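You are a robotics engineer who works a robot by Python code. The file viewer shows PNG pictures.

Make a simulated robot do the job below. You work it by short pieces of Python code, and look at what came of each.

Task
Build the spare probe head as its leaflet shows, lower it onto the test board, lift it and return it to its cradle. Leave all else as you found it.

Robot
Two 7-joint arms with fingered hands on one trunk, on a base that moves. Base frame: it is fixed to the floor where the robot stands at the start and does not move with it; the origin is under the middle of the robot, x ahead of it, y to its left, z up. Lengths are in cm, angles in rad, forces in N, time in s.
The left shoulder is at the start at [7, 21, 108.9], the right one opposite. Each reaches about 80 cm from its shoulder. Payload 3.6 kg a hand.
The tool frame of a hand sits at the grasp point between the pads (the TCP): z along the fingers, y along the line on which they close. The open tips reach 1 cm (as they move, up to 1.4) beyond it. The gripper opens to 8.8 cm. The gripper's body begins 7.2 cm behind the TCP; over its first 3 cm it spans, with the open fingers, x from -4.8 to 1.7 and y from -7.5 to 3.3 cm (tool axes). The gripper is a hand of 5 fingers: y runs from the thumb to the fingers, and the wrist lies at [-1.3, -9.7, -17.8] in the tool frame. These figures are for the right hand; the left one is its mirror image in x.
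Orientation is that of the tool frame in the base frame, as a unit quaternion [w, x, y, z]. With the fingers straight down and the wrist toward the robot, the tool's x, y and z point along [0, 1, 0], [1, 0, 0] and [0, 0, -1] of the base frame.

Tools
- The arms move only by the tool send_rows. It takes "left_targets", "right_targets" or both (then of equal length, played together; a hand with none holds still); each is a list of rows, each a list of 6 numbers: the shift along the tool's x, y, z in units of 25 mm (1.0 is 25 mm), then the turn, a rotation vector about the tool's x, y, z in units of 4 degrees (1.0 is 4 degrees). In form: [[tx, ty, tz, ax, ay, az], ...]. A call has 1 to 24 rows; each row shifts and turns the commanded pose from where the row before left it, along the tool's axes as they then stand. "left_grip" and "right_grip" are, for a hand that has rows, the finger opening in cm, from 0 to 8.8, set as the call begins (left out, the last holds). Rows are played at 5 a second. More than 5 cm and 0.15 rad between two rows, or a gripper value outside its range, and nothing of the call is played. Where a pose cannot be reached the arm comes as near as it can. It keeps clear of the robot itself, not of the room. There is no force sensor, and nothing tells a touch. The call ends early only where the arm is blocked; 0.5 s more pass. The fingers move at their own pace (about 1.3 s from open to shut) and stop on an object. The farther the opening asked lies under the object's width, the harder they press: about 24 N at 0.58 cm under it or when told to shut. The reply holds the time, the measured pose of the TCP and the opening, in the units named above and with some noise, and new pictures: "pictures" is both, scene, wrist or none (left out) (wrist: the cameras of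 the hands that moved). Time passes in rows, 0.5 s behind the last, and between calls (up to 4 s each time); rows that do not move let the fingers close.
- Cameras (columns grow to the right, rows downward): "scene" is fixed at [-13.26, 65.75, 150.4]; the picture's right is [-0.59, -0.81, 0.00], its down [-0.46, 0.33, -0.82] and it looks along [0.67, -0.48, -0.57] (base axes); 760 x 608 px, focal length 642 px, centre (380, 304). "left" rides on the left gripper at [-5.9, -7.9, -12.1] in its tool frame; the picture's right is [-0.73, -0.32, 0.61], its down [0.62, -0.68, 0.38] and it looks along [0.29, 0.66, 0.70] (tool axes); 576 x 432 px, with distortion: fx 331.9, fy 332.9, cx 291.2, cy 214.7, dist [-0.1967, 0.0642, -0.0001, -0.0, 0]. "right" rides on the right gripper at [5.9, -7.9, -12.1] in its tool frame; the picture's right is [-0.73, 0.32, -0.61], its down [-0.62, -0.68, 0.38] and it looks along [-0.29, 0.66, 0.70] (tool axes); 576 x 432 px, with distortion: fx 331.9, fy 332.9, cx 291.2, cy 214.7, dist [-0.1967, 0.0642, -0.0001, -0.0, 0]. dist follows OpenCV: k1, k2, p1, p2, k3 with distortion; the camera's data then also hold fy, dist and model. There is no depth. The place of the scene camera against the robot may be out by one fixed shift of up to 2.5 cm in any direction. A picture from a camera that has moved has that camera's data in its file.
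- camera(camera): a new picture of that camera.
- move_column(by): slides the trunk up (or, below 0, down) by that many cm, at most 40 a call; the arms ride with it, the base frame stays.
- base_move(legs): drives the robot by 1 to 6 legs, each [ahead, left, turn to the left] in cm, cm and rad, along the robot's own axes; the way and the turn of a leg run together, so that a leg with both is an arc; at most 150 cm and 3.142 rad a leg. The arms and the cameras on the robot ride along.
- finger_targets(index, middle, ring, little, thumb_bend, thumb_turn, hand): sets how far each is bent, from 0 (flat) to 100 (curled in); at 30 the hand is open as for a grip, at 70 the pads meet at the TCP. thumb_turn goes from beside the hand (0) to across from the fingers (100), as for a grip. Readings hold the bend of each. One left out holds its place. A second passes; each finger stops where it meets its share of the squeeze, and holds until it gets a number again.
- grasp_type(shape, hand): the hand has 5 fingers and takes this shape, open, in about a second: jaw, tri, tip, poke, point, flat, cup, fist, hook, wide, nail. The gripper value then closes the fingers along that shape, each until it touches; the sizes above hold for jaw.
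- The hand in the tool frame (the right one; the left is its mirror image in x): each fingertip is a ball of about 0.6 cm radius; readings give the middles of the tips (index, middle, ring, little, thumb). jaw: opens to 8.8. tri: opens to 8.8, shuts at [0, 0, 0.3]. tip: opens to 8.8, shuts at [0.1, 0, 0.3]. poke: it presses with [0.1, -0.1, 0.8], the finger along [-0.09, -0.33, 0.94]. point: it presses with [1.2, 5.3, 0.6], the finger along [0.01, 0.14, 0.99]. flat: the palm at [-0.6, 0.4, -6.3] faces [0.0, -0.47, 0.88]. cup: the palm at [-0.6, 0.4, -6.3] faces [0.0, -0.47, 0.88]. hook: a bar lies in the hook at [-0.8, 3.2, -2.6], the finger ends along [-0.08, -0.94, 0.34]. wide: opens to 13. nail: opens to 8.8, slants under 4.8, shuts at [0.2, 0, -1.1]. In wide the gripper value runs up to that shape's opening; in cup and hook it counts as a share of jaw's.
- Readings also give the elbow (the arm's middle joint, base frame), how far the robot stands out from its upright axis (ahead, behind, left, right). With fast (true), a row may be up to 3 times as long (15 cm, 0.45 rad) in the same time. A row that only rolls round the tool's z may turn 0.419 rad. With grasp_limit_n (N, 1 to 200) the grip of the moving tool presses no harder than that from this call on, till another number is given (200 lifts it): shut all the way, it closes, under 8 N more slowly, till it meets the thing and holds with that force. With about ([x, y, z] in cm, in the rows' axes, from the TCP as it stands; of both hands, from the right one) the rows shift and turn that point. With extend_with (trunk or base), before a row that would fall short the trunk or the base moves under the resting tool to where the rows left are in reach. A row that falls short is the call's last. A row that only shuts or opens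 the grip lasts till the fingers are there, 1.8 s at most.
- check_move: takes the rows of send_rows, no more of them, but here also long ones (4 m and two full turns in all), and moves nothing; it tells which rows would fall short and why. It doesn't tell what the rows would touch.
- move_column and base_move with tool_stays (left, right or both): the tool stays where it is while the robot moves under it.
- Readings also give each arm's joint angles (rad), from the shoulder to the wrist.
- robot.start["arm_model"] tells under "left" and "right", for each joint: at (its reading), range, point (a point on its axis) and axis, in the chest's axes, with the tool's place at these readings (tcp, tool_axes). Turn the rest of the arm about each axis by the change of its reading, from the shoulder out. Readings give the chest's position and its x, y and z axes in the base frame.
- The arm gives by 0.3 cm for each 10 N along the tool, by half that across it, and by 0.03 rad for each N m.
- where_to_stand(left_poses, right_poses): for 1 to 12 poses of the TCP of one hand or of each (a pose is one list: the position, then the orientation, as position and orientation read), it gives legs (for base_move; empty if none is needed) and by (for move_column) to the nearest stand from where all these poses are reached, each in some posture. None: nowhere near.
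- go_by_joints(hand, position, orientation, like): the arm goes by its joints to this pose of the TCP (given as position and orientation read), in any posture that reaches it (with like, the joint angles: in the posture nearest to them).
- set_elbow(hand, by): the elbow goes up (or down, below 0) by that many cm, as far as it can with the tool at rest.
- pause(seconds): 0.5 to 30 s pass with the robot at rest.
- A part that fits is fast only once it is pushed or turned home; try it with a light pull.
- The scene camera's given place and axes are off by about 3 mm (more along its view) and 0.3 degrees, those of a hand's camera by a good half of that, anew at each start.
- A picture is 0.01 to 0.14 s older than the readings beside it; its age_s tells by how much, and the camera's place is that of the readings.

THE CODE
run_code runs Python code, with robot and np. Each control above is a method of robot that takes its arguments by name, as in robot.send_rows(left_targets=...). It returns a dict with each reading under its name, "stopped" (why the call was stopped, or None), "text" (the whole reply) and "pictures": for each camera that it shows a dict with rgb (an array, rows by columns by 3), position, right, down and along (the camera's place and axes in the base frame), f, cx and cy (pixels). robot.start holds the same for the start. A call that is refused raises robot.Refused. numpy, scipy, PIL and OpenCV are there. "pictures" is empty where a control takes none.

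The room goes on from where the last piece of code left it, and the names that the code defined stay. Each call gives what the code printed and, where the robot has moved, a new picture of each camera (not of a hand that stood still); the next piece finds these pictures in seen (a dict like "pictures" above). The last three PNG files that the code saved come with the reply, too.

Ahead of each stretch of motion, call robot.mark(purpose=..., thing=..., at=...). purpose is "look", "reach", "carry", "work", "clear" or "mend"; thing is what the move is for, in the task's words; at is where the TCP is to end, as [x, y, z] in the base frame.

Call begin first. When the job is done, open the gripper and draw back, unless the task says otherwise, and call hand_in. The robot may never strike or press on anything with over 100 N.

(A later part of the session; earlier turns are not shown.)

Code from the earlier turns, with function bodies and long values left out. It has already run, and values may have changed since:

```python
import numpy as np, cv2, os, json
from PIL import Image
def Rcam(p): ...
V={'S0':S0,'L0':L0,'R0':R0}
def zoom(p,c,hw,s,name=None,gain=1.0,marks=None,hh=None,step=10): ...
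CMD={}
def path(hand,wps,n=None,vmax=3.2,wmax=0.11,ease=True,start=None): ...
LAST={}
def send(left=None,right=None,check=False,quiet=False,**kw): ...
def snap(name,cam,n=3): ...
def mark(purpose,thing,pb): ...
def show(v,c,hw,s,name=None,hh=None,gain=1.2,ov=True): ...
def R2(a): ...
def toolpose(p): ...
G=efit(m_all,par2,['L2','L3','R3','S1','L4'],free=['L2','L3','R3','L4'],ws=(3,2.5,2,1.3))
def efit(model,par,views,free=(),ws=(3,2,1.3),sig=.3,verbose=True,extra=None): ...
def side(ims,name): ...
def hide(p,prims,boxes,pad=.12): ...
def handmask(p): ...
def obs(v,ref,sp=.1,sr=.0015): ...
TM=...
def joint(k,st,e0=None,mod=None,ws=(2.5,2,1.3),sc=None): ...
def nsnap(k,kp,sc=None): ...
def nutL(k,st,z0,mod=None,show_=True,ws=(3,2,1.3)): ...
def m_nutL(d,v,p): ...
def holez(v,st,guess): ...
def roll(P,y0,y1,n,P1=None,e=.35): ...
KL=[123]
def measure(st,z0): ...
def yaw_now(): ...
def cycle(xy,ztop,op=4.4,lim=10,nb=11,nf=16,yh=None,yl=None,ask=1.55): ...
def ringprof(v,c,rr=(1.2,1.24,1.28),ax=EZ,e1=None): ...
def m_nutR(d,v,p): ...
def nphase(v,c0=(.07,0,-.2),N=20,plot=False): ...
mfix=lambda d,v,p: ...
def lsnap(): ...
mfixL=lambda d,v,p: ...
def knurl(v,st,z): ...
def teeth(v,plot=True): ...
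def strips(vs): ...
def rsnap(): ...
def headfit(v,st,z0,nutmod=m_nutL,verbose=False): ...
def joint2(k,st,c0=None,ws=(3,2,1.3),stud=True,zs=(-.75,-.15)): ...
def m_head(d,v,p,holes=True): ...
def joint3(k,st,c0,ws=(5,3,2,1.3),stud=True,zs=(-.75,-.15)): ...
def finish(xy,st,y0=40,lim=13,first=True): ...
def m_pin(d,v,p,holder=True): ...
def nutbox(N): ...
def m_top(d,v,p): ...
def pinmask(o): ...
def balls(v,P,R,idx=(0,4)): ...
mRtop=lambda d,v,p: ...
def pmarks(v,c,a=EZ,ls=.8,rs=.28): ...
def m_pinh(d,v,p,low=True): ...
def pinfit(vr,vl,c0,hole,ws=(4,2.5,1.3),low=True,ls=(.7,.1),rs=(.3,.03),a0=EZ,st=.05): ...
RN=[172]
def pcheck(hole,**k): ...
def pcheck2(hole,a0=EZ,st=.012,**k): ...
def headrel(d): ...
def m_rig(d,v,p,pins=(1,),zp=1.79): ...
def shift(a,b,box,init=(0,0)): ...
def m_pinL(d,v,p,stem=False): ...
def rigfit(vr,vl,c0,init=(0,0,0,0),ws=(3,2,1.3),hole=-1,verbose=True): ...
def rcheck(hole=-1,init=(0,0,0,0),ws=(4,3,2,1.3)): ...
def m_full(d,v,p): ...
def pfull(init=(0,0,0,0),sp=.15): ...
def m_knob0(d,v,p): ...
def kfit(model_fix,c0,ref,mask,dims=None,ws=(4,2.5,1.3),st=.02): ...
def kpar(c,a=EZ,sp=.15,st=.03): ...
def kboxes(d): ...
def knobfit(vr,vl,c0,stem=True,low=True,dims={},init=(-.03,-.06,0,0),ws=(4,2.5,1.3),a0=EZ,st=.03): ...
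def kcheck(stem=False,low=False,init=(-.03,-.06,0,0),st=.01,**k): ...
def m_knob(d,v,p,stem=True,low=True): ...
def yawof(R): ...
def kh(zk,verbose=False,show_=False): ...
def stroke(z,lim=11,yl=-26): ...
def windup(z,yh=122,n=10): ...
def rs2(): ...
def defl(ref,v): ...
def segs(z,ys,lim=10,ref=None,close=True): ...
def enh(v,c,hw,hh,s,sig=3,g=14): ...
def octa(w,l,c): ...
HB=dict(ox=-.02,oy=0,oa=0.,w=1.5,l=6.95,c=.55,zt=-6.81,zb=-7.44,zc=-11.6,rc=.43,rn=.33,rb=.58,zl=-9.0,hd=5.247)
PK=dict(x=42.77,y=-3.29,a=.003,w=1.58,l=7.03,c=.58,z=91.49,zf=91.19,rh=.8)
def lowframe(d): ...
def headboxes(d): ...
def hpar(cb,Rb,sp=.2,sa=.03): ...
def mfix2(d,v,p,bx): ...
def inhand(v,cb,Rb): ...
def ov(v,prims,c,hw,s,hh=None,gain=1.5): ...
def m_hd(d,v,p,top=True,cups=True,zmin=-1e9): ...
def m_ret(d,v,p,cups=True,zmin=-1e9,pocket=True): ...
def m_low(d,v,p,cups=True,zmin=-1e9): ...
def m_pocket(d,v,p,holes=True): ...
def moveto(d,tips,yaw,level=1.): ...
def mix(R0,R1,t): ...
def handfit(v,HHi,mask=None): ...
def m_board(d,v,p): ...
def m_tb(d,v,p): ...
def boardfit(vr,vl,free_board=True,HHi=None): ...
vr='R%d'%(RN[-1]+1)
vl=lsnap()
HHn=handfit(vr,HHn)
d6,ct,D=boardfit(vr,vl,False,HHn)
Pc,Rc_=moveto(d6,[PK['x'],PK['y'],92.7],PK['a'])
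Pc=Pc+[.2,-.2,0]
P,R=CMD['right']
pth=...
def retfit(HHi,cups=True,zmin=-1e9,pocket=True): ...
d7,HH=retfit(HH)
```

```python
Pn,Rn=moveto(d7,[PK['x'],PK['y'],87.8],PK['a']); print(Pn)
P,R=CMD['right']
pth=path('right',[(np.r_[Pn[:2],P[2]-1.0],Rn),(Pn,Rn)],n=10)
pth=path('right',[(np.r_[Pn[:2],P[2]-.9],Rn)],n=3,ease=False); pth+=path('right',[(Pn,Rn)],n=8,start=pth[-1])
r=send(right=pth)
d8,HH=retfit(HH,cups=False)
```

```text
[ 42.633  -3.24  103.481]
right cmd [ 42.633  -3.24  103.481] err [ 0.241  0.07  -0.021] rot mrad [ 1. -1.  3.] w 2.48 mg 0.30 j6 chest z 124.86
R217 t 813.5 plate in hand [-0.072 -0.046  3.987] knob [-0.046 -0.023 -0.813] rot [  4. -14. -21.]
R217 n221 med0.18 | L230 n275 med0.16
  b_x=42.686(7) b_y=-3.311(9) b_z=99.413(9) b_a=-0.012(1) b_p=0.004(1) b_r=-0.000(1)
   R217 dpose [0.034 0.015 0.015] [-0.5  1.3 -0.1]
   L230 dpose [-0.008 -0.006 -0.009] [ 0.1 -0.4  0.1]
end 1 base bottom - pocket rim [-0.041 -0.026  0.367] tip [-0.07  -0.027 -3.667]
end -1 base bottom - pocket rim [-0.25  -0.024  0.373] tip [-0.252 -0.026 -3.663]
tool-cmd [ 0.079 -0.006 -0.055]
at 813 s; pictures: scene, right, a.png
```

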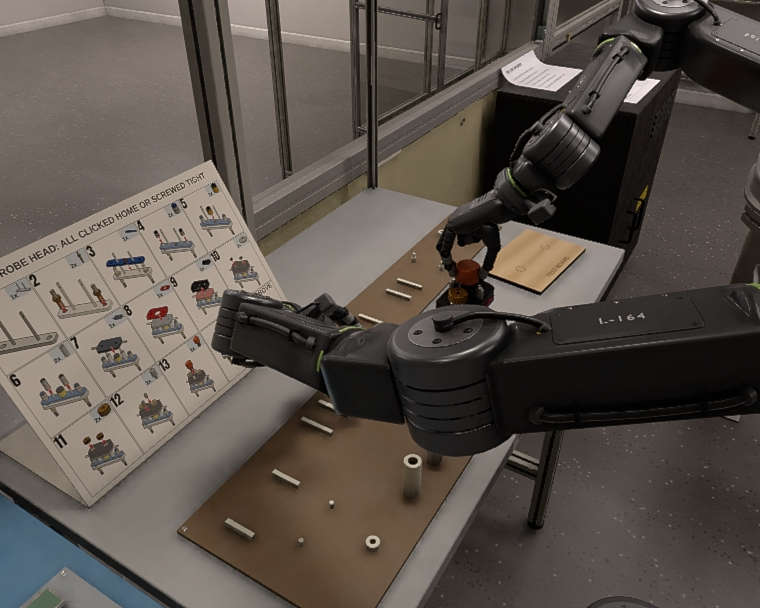

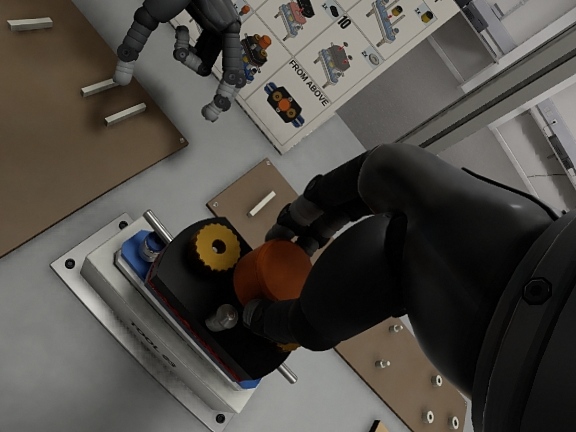

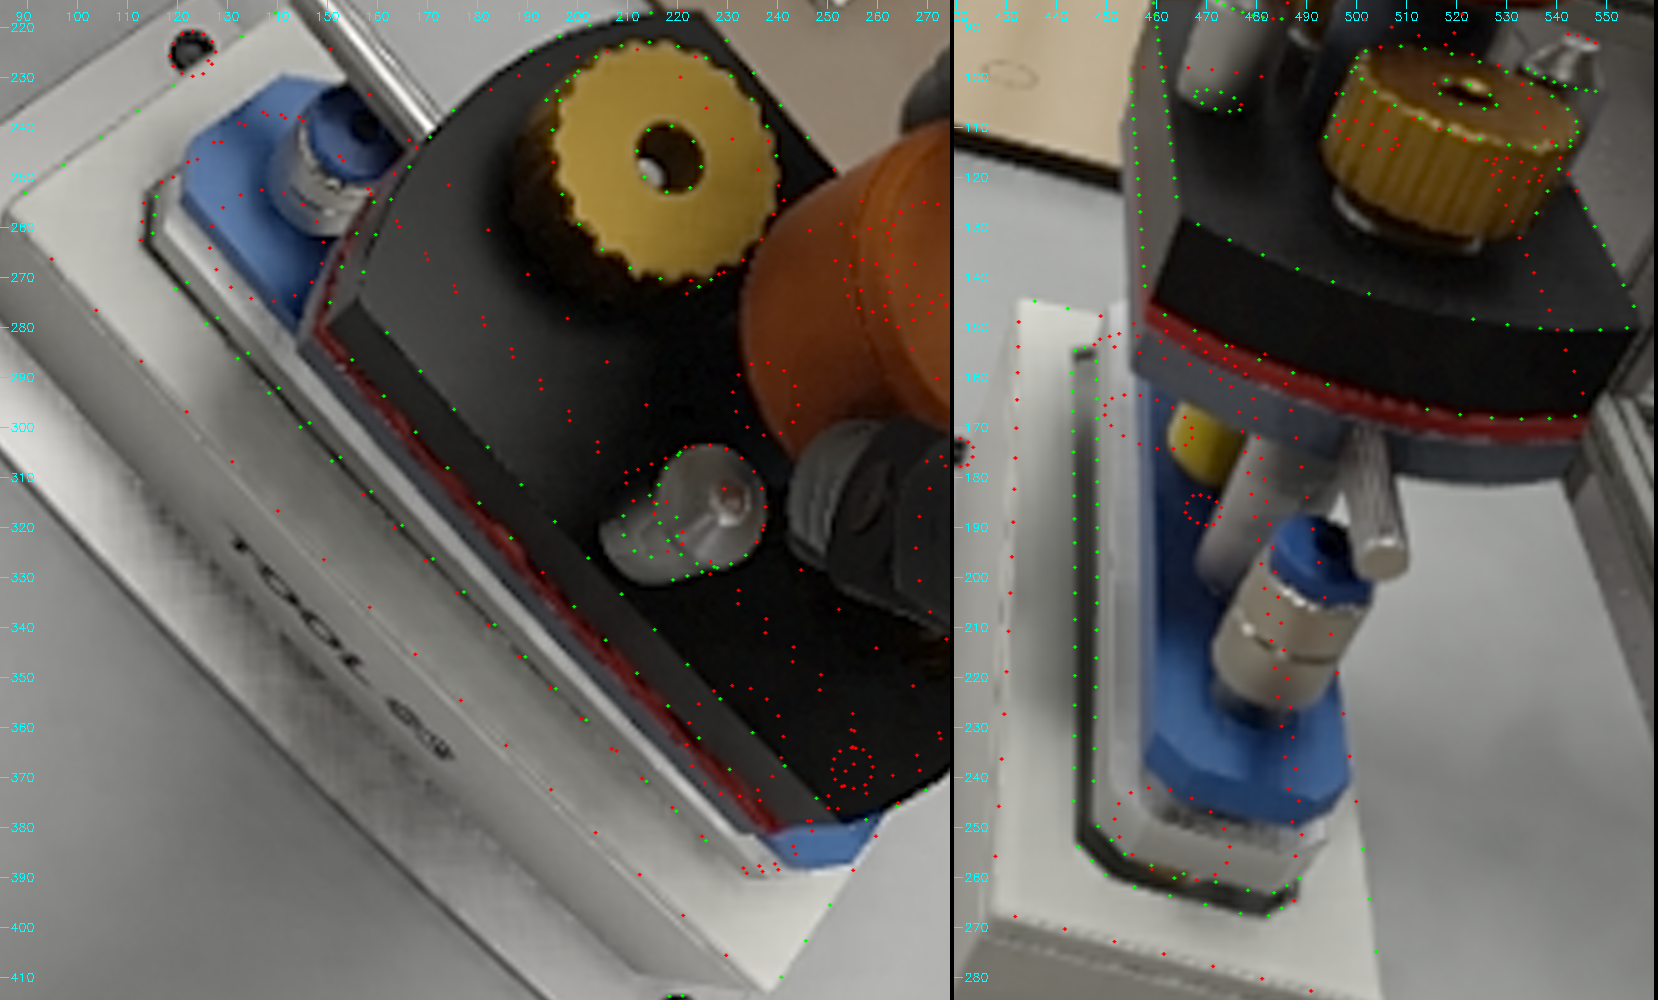

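```python
Pn,Rn=moveto(d8,[PK['x'],PK['y'],87.6],PK['a'],level=.5); print(Pn)
r=send(right=path('right',[(Pn,Rn)],n=3,ease=False))
d9,HH=retfit(HH,cups=False)
```

```text
[ 42.763  -3.215 103.256]
right cmd [ 42.763  -3.215 103.256] err [ 0.142  0.065 -0.096] rot mrad [-2.  3.  3.] w 2.48 mg 0.31 j6 chest z 124.86
R218 t 814.4 plate in hand [-0.089 -0.024  3.968] knob [-0.041 -0.051 -0.832] rot [ -6. -19. -27.]
R218 n235 med0.14 | L231 n269 med0.16
  b_x=42.785(6) b_y=-3.306(9) b_z=99.220(8) b_a=0.010(1) b_p=-0.004(1) b_r=-0.002(1)
   R218 dpose [0.025 0.011 0.011] [-0.3  1.  -0.2]
   L231 dpose [-0.004 -0.004 -0.009] [-0.  -0.3 -0. ]
end 1 base bottom - pocket rim [-0.019 -0.034  0.164] tip [-0.    -0.043 -3.869]
end -1 base bottom - pocket rim [ 0.04  -0.034  0.189] tip [ 0.051 -0.042 -3.847]
tool-cmd [ 0.029 -0.014 -0.045]
at 815 s; pictures: scene, a.png
```

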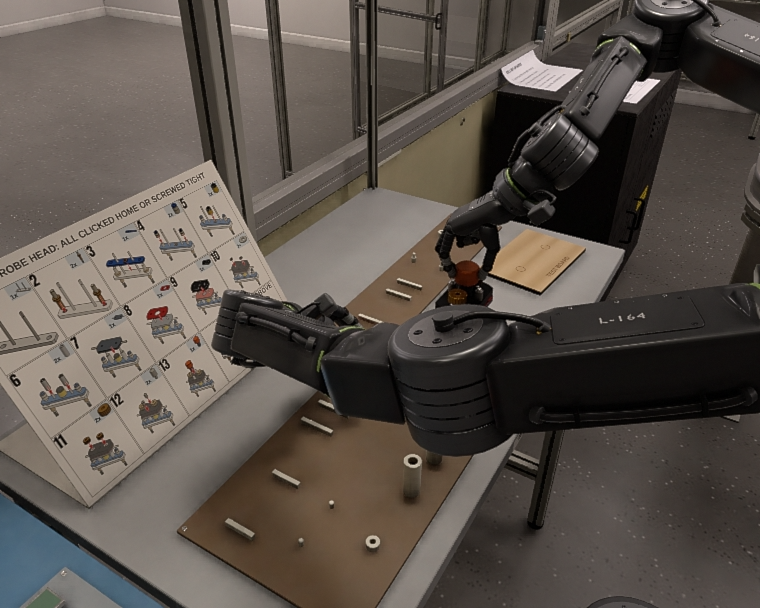

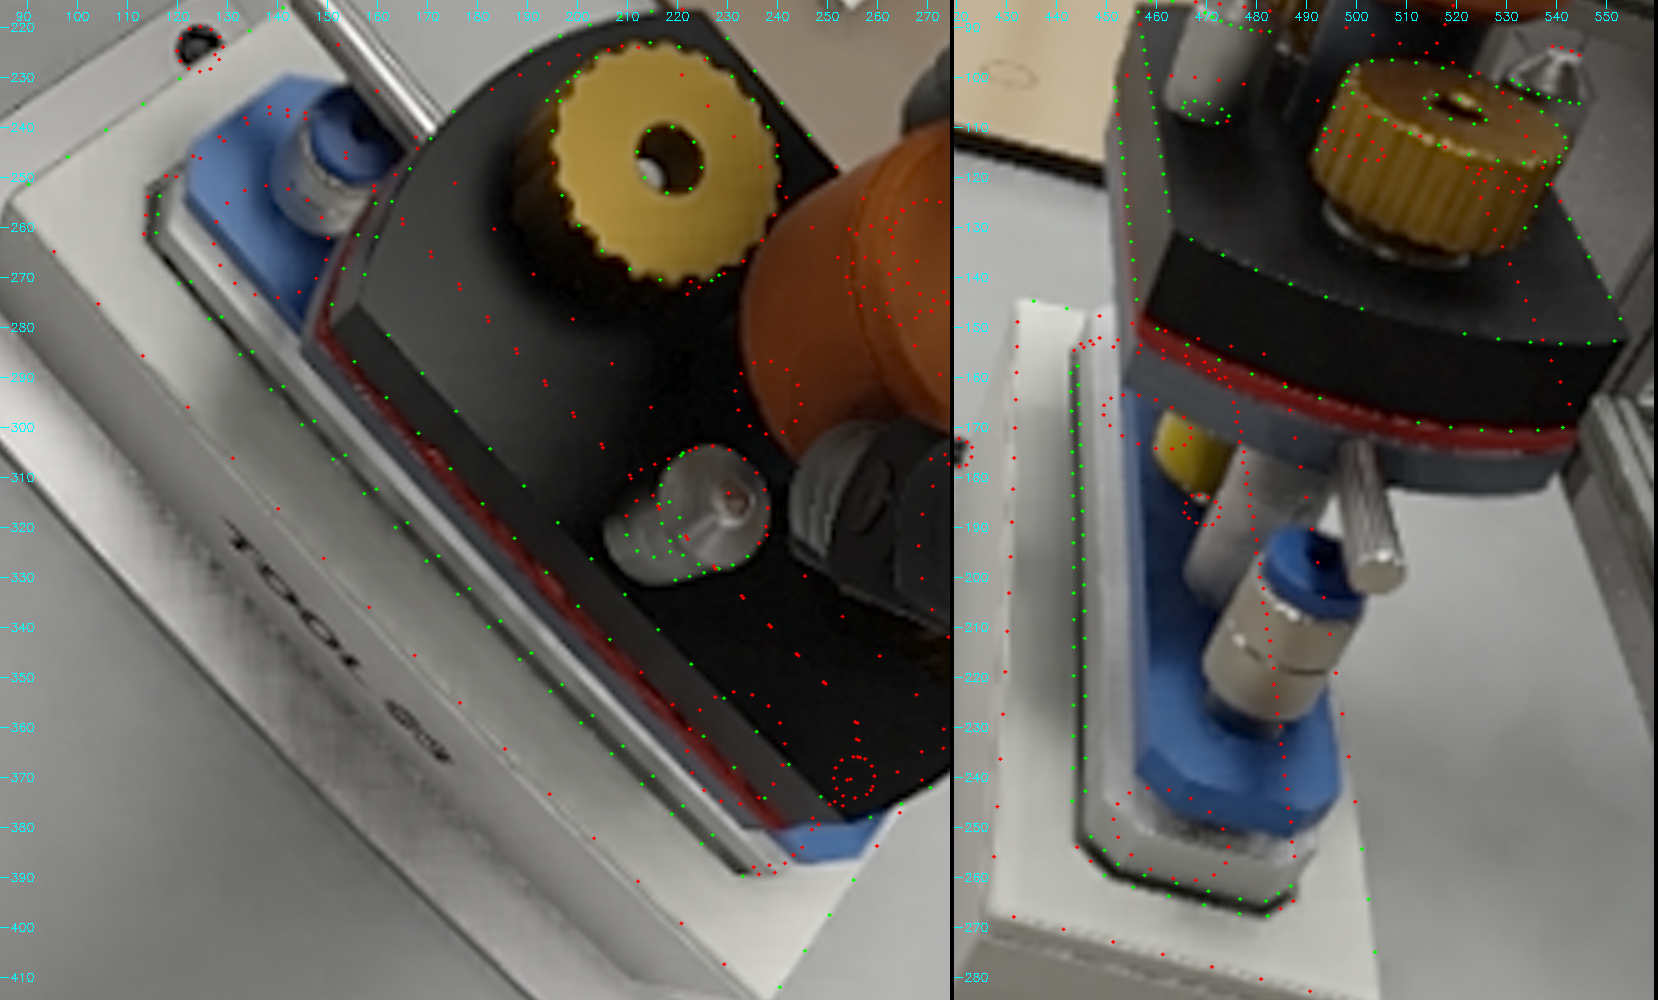

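```python
P,R=CMD['right']
r=send(right=path('right',[P+[0,.03,-.92]],n=5,ease=False))
d10,HH=retfit(HH,cups=False,zmin=91.45)
```

```text
right cmd [ 42.763  -3.185 102.336] err [ 0.013 -0.117  0.434] rot mrad [0. 0. 0.] w 2.56 mg 0.31 j6 chest z 124.81
R219 t 816.1 plate in hand [-0.085 -0.038  3.849] knob [-0.172 -0.092 -0.95 ] rot [-13.  10. -32.]
R219 n209 med0.21 | L232 n252 med0.20
  b_x=42.770(7) b_y=-3.357(9) b_z=98.808(9) b_a=0.015(1) b_p=-0.005(1) b_r=0.032(1)
   R219 dpose [0.04  0.02  0.002] [-0.6  0.9 -0. ]
   L232 dpose [-0.005 -0.002 -0.002] [ 0.  -0.3 -0.3]
end 1 base bottom - pocket rim [-0.059  0.166 -0.042] tip [-0.034  0.294 -4.098]
end -1 base bottom - pocket rim [ 0.06   0.172 -0.421] tip [ 0.071  0.3   -4.43 ]
tool-cmd [ 0.025 -0.1    0.332]
at 816 s; pictures: scene, right, a.png
```

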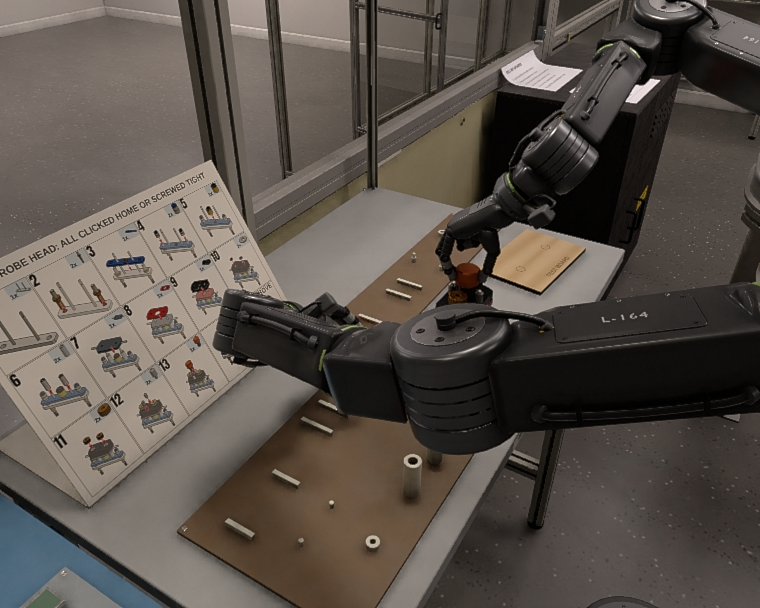

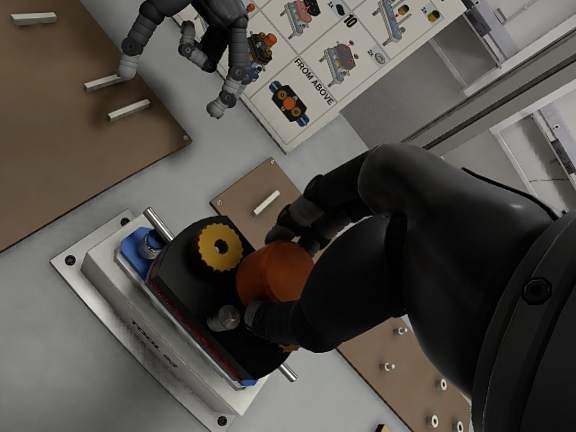

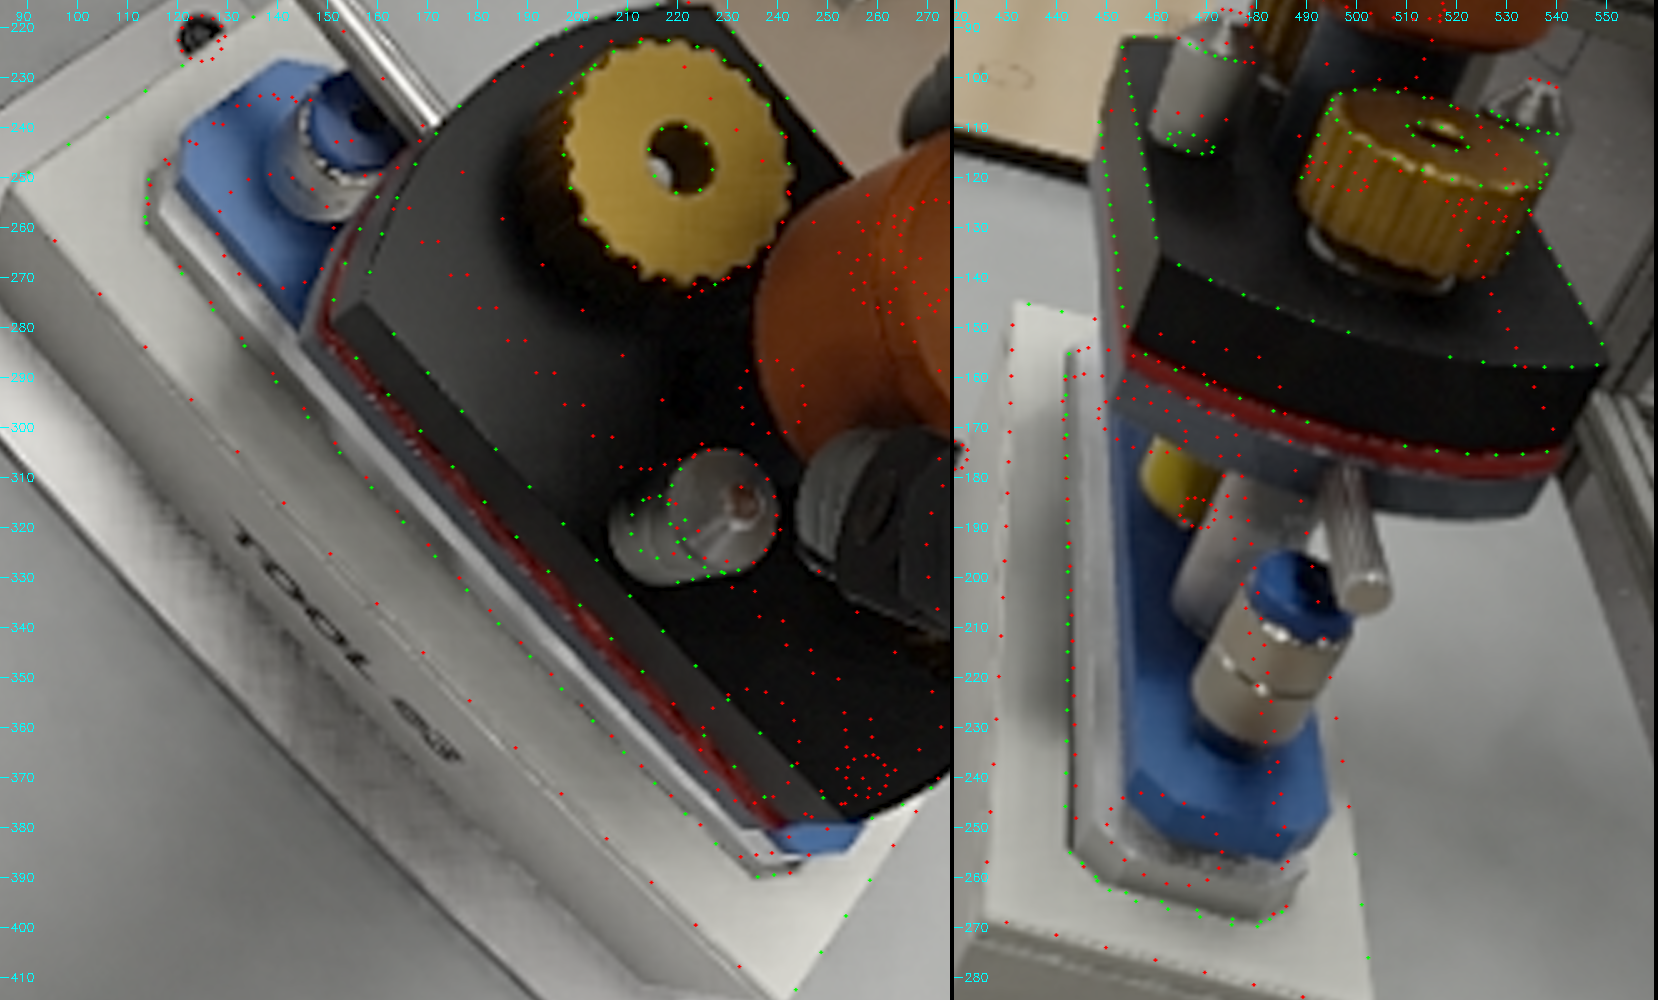

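```python
P,R=CMD['right']
mark('mend','probe head: seat its base in the cradle pocket',P+[0,-.2,0])
r=send(right=[(P+[0,0,.25],R),(P+[0,-.05,.45],R),(P+[0,-.14,.48],R),(P+[0,-.22,.48],R)])
d11,HH=retfit(HH,cups=False,zmin=91.45)
```

```text
right cmd [ 42.763  -3.405 102.816] err [ 0.074  0.067 -0.176] rot mrad [1. 3. 1.] w 2.48 mg 0.31 j6 chest z 124.86
R220 t 817.5 plate in hand [-0.019 -0.026  3.99 ] knob [-0.038 -0.071 -0.81 ] rot [-10.  -4. -11.]
R220 n215 med0.17 | L233 n246 med0.17
  b_x=42.750(6) b_y=-3.375(10) b_z=98.671(9) b_a=-0.006(1) b_p=-0.004(1) b_r=0.012(1)
   R220 dpose [ 0.014 -0.021 -0.008] [0.5 0.4 0.2]
   L233 dpose [-0.001 -0.001 -0.011] [ 0.  -0.1  0.1]
end 1 base bottom - pocket rim [ 0.045  0.    -0.301] tip [ 0.053  0.047 -4.344]
end -1 base bottom - pocket rim [-0.088  0.002 -0.441] tip [-0.063  0.049 -4.467]
tool-cmd [ 0.018  0.036 -0.139]
at 818 s; pictures: scene, a.png
```

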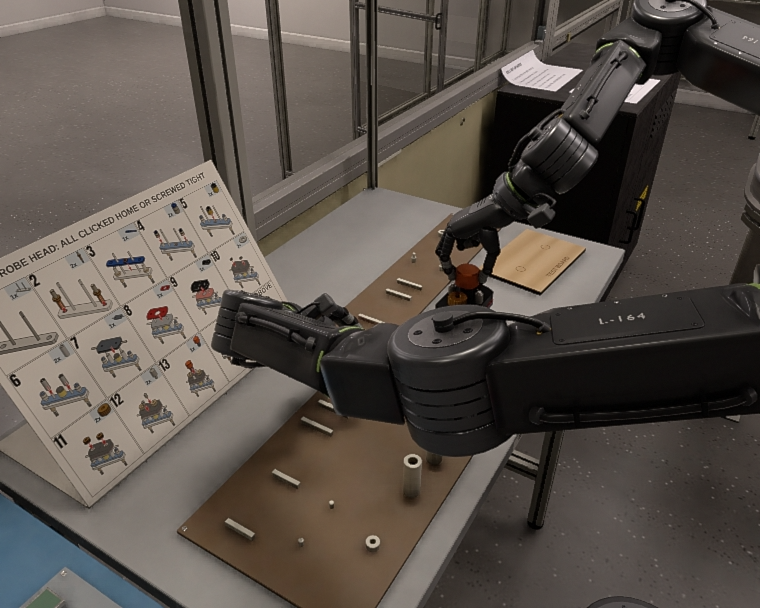

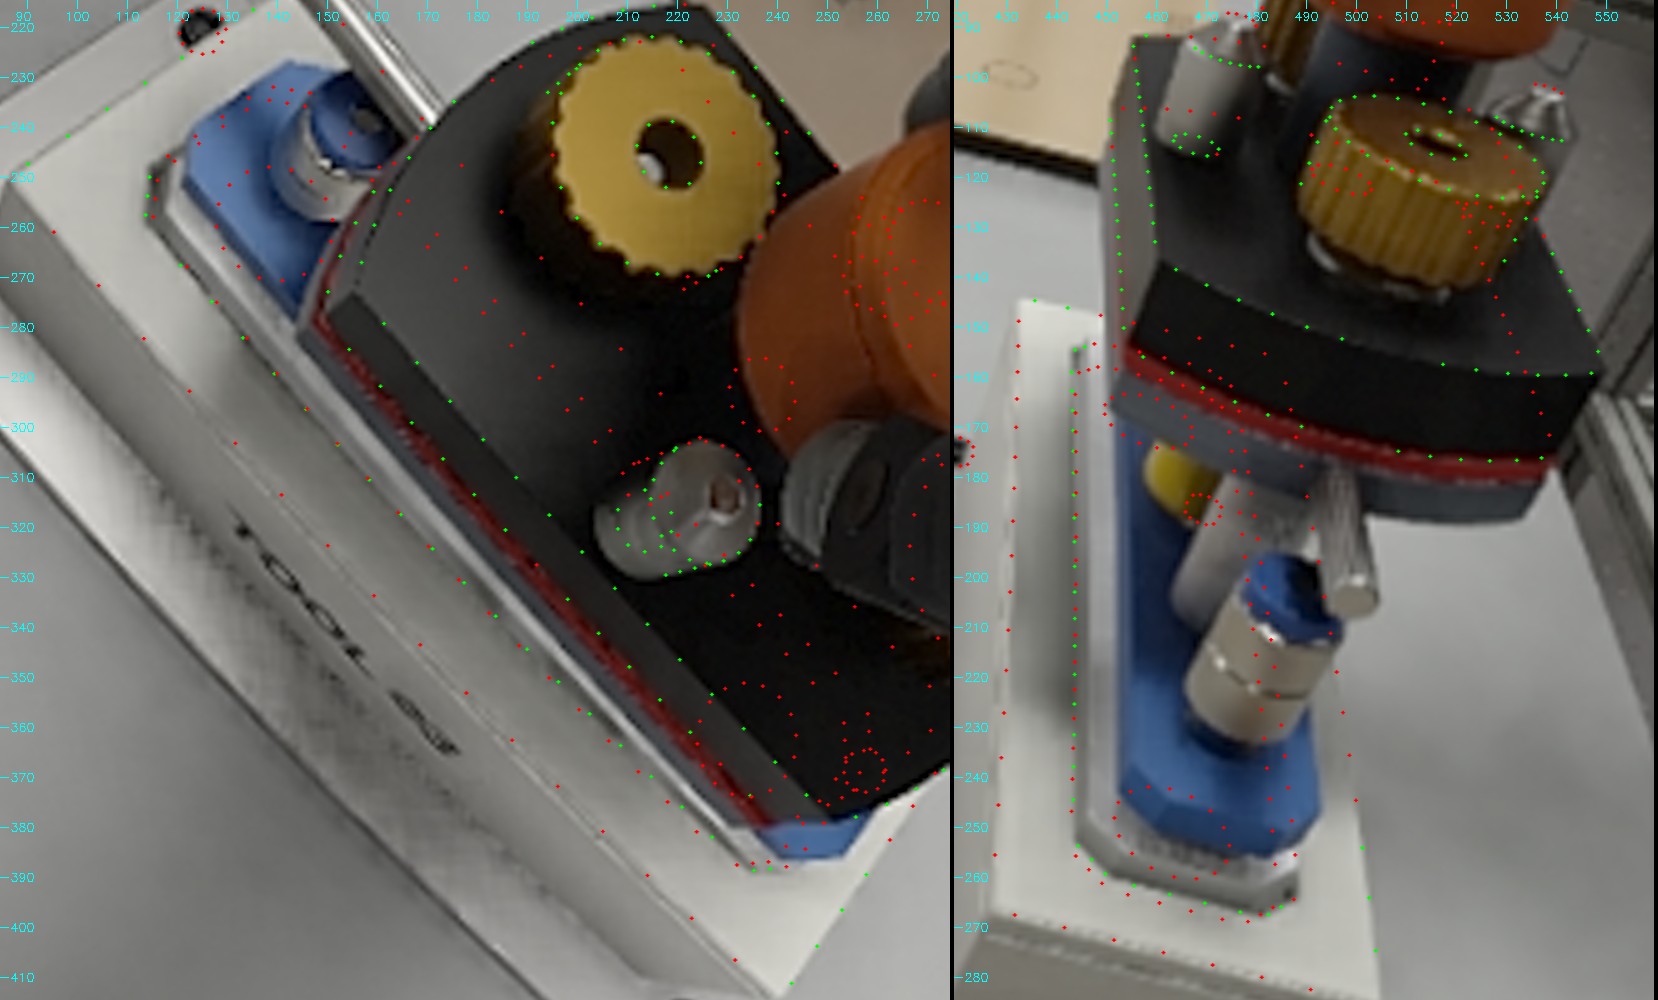

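```python
P,R=CMD['right']
mark('carry','probe head: set down in its cradle',P+[.04,.1,-.42])
r=send(right=path('right',[P+[.04,.1,-.42]],n=3,ease=False))
d12,HH=retfit(HH,cups=False,zmin=91.45)
```

```text
right cmd [ 42.803  -3.305 102.396] err [0.081 0.001 0.204] rot mrad [1. 3. 1.] w 2.52 mg 0.32 j6 chest z 124.81
R221 t 818.7 plate in hand [-0.015 -0.009  3.92 ] knob [-0.01  -0.018 -0.88 ] rot [ -3. -10. -20.]
R221 n210 med0.19 | L234 n244 med0.19
  b_x=42.806(6) b_y=-3.335(10) b_z=98.623(9) b_a=0.003(1) b_p=0.004(2) b_r=0.008(1)
   R221 dpose [ 0.064 -0.023  0.014] [0.7 1.9 0.2]
   L234 dpose [-0.005 -0.005 -0.013] [ 0.  -0.2  0.1]
end 1 base bottom - pocket rim [-0.02   0.011 -0.373] tip [-0.039  0.042 -4.413]
end -1 base bottom - pocket rim [-0.041  0.011 -0.466] tip [-0.057  0.042 -4.495]
tool-cmd [ 0.023 -0.032  0.166]
at 819 s; pictures: scene, a.png
```

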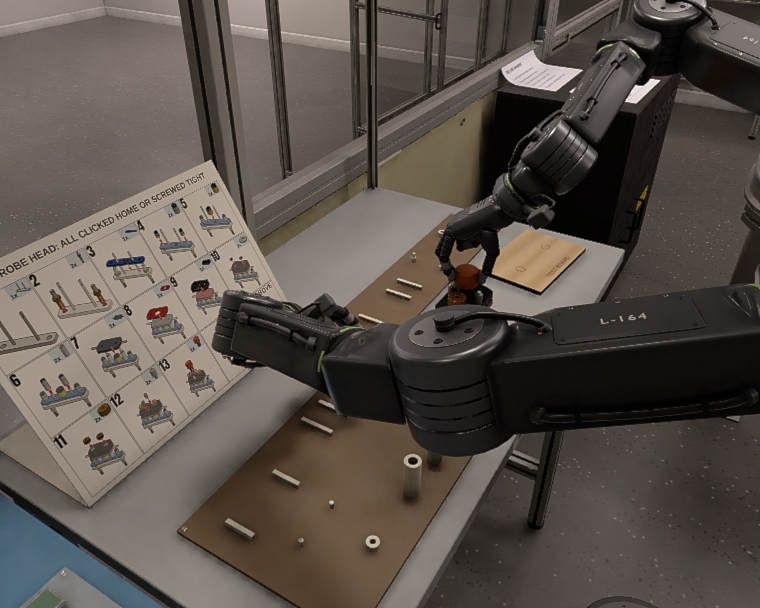

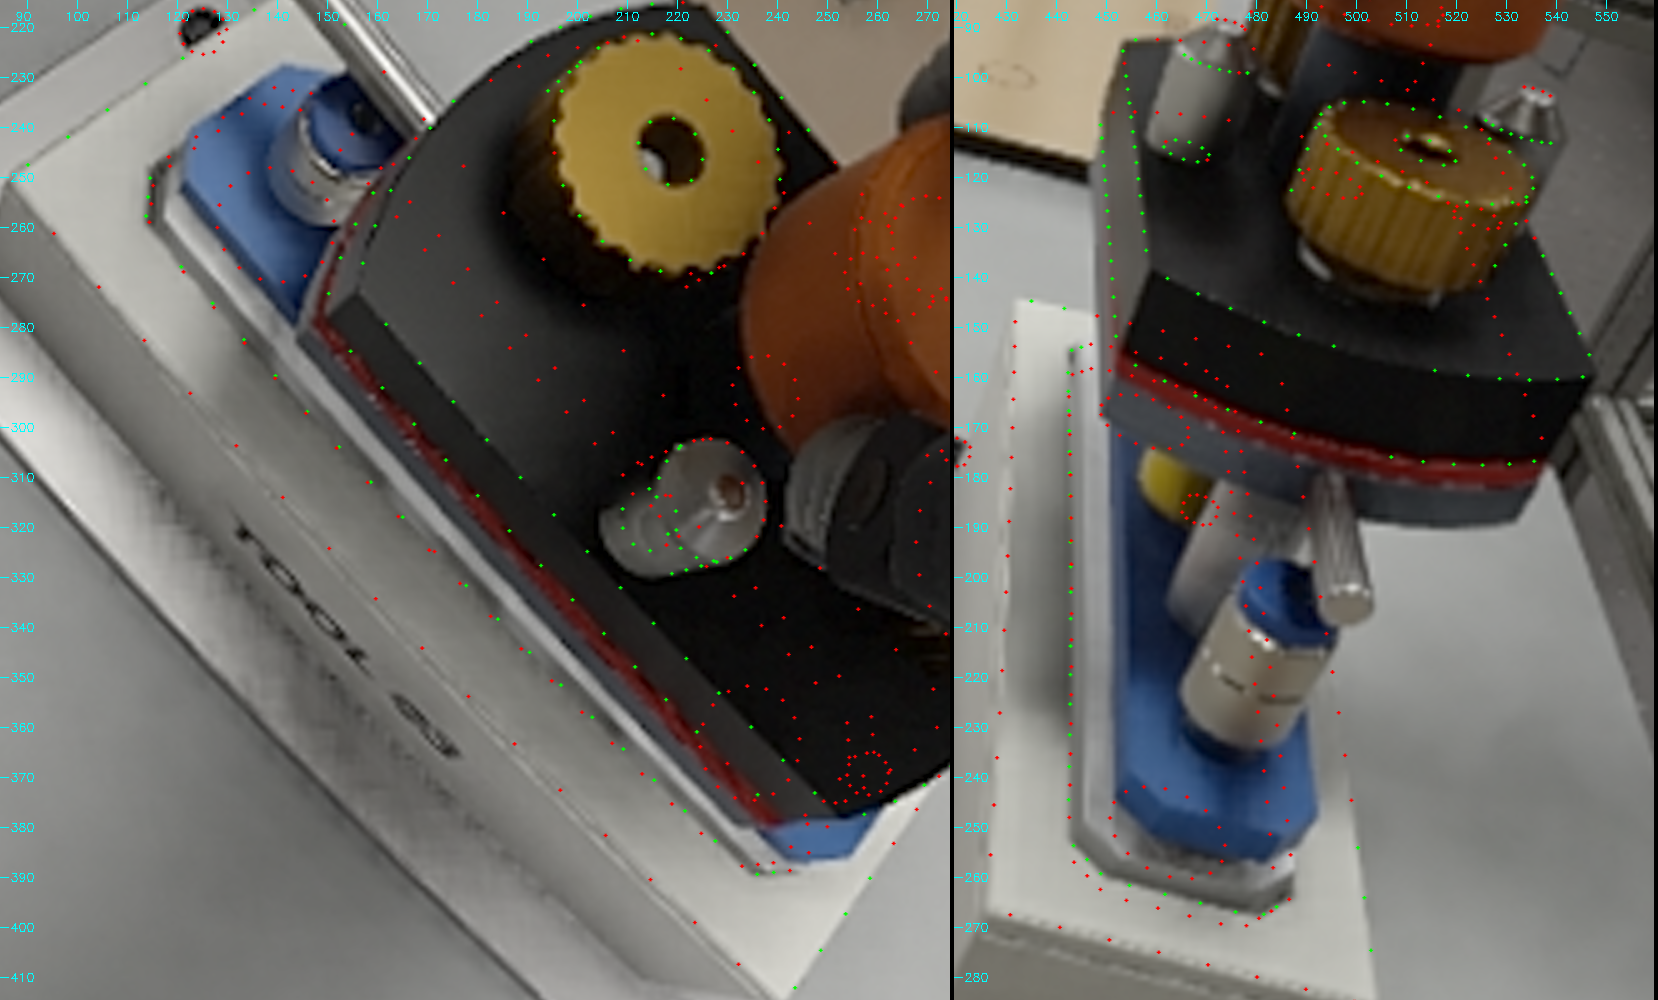

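```python
P,R=CMD['right']
T=P+[-.6,-1.0,5.5]
mark('clear','probe head',T)
r=send(right=[(P+[0,0,.08],R)]*3+path('right',[P+[0,0,3.],T],n=6,start=(P+[0,0,.08],R)),right_grip=6.0,grasp_limit_n=200)
vr='R%d'%(RN[-1]+1); snap(vr,'right',6); RN.append(RN[-1]+1); vl=lsnap(); V[vr]['mask']=TM
efit(mfix,{k:(x,0) for k,x in G.items()},[vr],free=[vr],ws=(6,4,2.5,1.3))
for v,sp,sr in ((vr,.05,.002),(vl,.02,.0006)): V[v]['prior']=(V[v]['position'].copy(),Rcam(V[v])); V[v]['sp']=sp; V[v]['sr']=sr
par=hpar(*headrel(d12),.1,.01); par.update(zF=(1.83,.1),zN=(1.81,.1),zk=(4.79,.1))
def mfin(d,v,p):
    cb,Rb=headrel(d); c=cb+Rb@[-.02,.03,d['zk']]; k=dict(kx=c[0],ky=c[1],kz=c[2],ktx=Rb[0,2],kty=Rb[1,2])
    return hide(p,m_full(d,v,p),kboxes(k)[:1]+[(c-[0,0,1.1],np.eye(3),(1.6,1.6,1.1))])+m_knob(k,v,p,False,False)[:3]+mfix(G,v,p)
dF=efit(mfin,par,[vr,vl],free=[vr,vl],ws=(3,2,1.3))
side([zoom(V[vr],(190,300),115,4,gain=1.6),zoom(V[vl],(485,160),90,4,gain=1.5,hh=140)],'a.png')
```

```text
right cmd [ 42.203  -4.305 107.896] err [0.01  0.013 0.004] rot mrad [0. 0. 1.] w 6.16 mg 0.28 j6 chest z 124.56
R222 n103 med0.14
   R222 dpose [-0.01   0.016 -0.007] [-0.4  0.5 -0.8]
R222 n266 med0.18 | L235 n264 med0.20
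  b_x=42.810(8) b_y=-3.327(10) b_z=98.641(11) b_a=0.003(1) b_p=0.003(1) b_r=0.003(1) zF=1.816(12) zN=1.784(10) zk=4.788(8)
   R222 dpose [-0.009  0.015 -0.017] [-0.4 -0.3 -0.1]
   L235 dpose [ 0.008 -0.004  0.019] [ 0.2  0.2 -0. ]
at 822 s; pictures: scene, right, a.png
```

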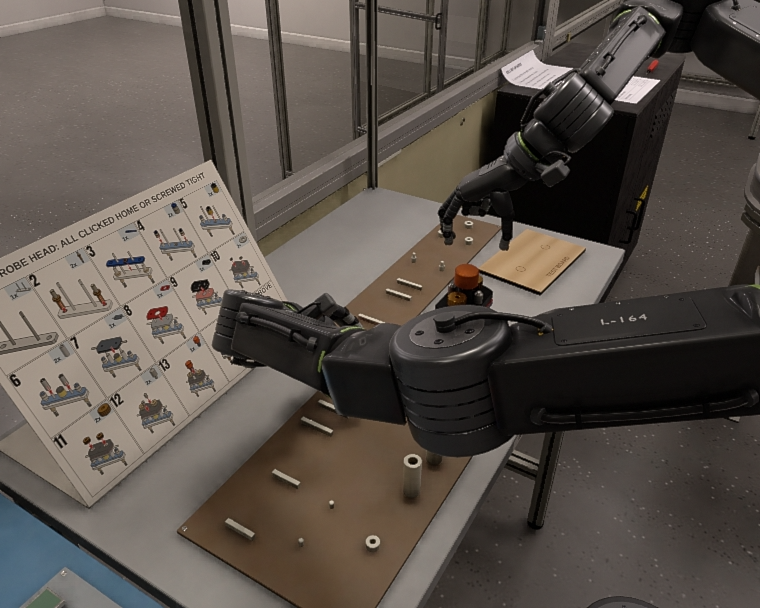

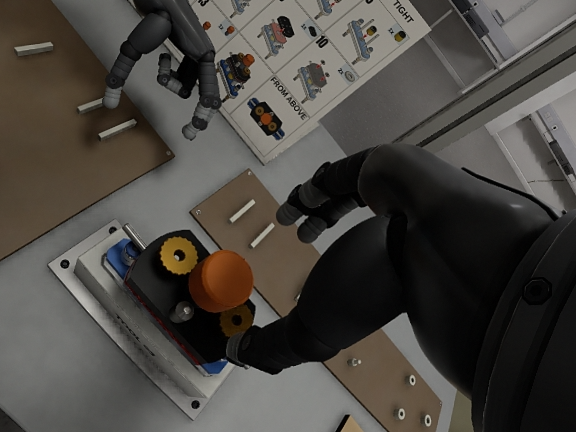

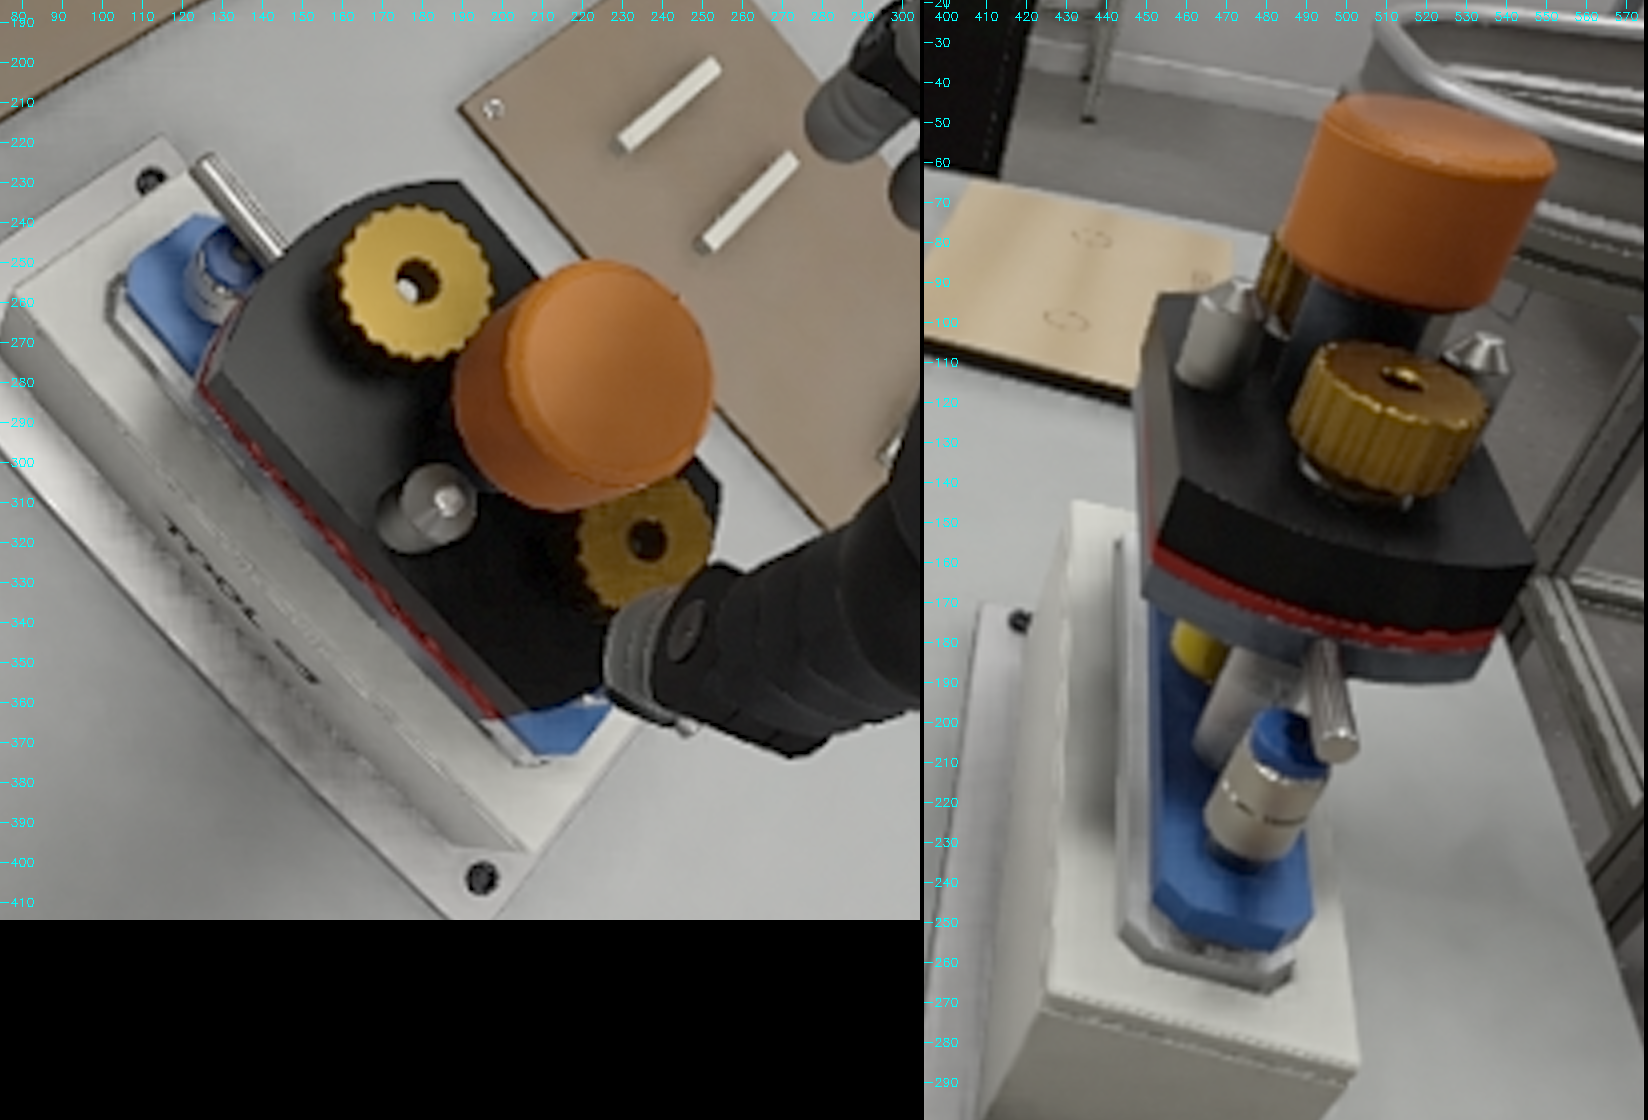

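```python
PR,RR=CMD['right']; PL,RL=CMD['left']
TR=np.array([37.,-19.,114.]); TL=PL+[-7,11,13]
pr=path('right',[PR+[-1.5,-5,3.5],TR],n=14); pl=path('left',[PL+[-1,2,5],TL],n=14)
send(left=pl,right=pr,check=True); print(LAST['left_joint angles'],TL)
```

```text
every row is in reach
left fingertips at the last pose, as now bent (base frame): [[35.9, 35.4, 109.0], [36.5, 36.3, 108.1], [34.7, 42.1, 110.8], [35.1, 43.2, 110.6], [29.6, 39.4, 108.3]]
right fingertips at the last pose, as now bent (base frame): [[44.0, -0.4, 113.5], [45.0, -1.7, 113.6], [42.4, -5.3, 118.6], [42.9, -6.1, 119.1], [38.7, -5.5, 113.6]]
[1.295, 0.525, -1.616, 0.81, 2.527, -1.187, -0.733] [ 45.081  22.186 108.711]
at 822 s; pictures: scene
```

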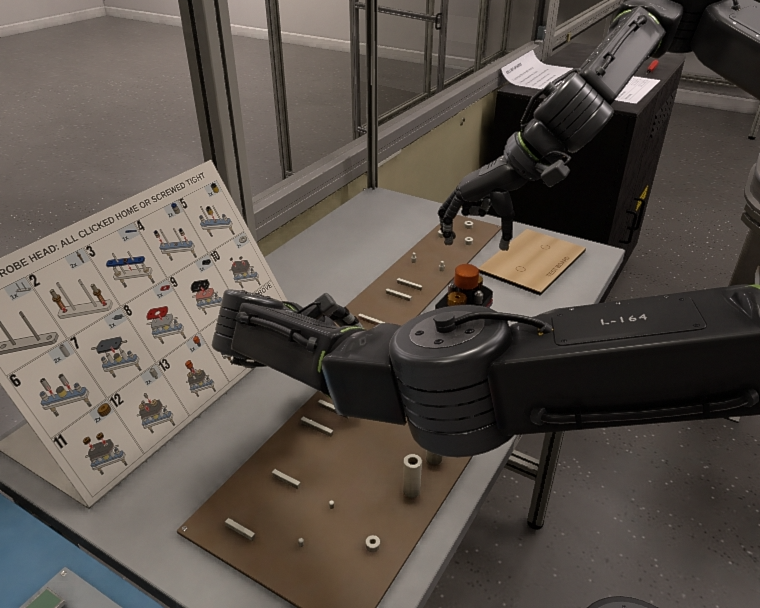

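```python
mark('clear','probe head in its cradle',TR)
r=send(left=pl,right=pr,left_grip=8.0,right_grip=8.0)
snap('SF','scene',5); snap('LF','left',4); snap('RF','right',4)
Image.fromarray(np.hstack([V['S1']['rgb'],V['SF']['rgb']])).save('a.png')
side([zoom(V['LF'],(288,216),288,1.6,gain=1.3,hh=216,step=100),zoom(V['RF'],(288,216),288,1.6,gain=1.3,hh=216,step=100)],'b.png')
```

```text
left cmd [ 45.081  22.186 108.711] err [-0.099  0.11   0.039] rot mrad [-5. -1. -3.] w 8.03 mg 0.11 j6 chest z 124.88
right cmd [ 37. -19. 114.] err [ 0.212 -0.01   0.   ] rot mrad [ 0. -2.  3.] w 8.05 mg 0.13 j4 chest z 124.88
at 826 s; pictures: scene, right, left, a.png, b.png
```

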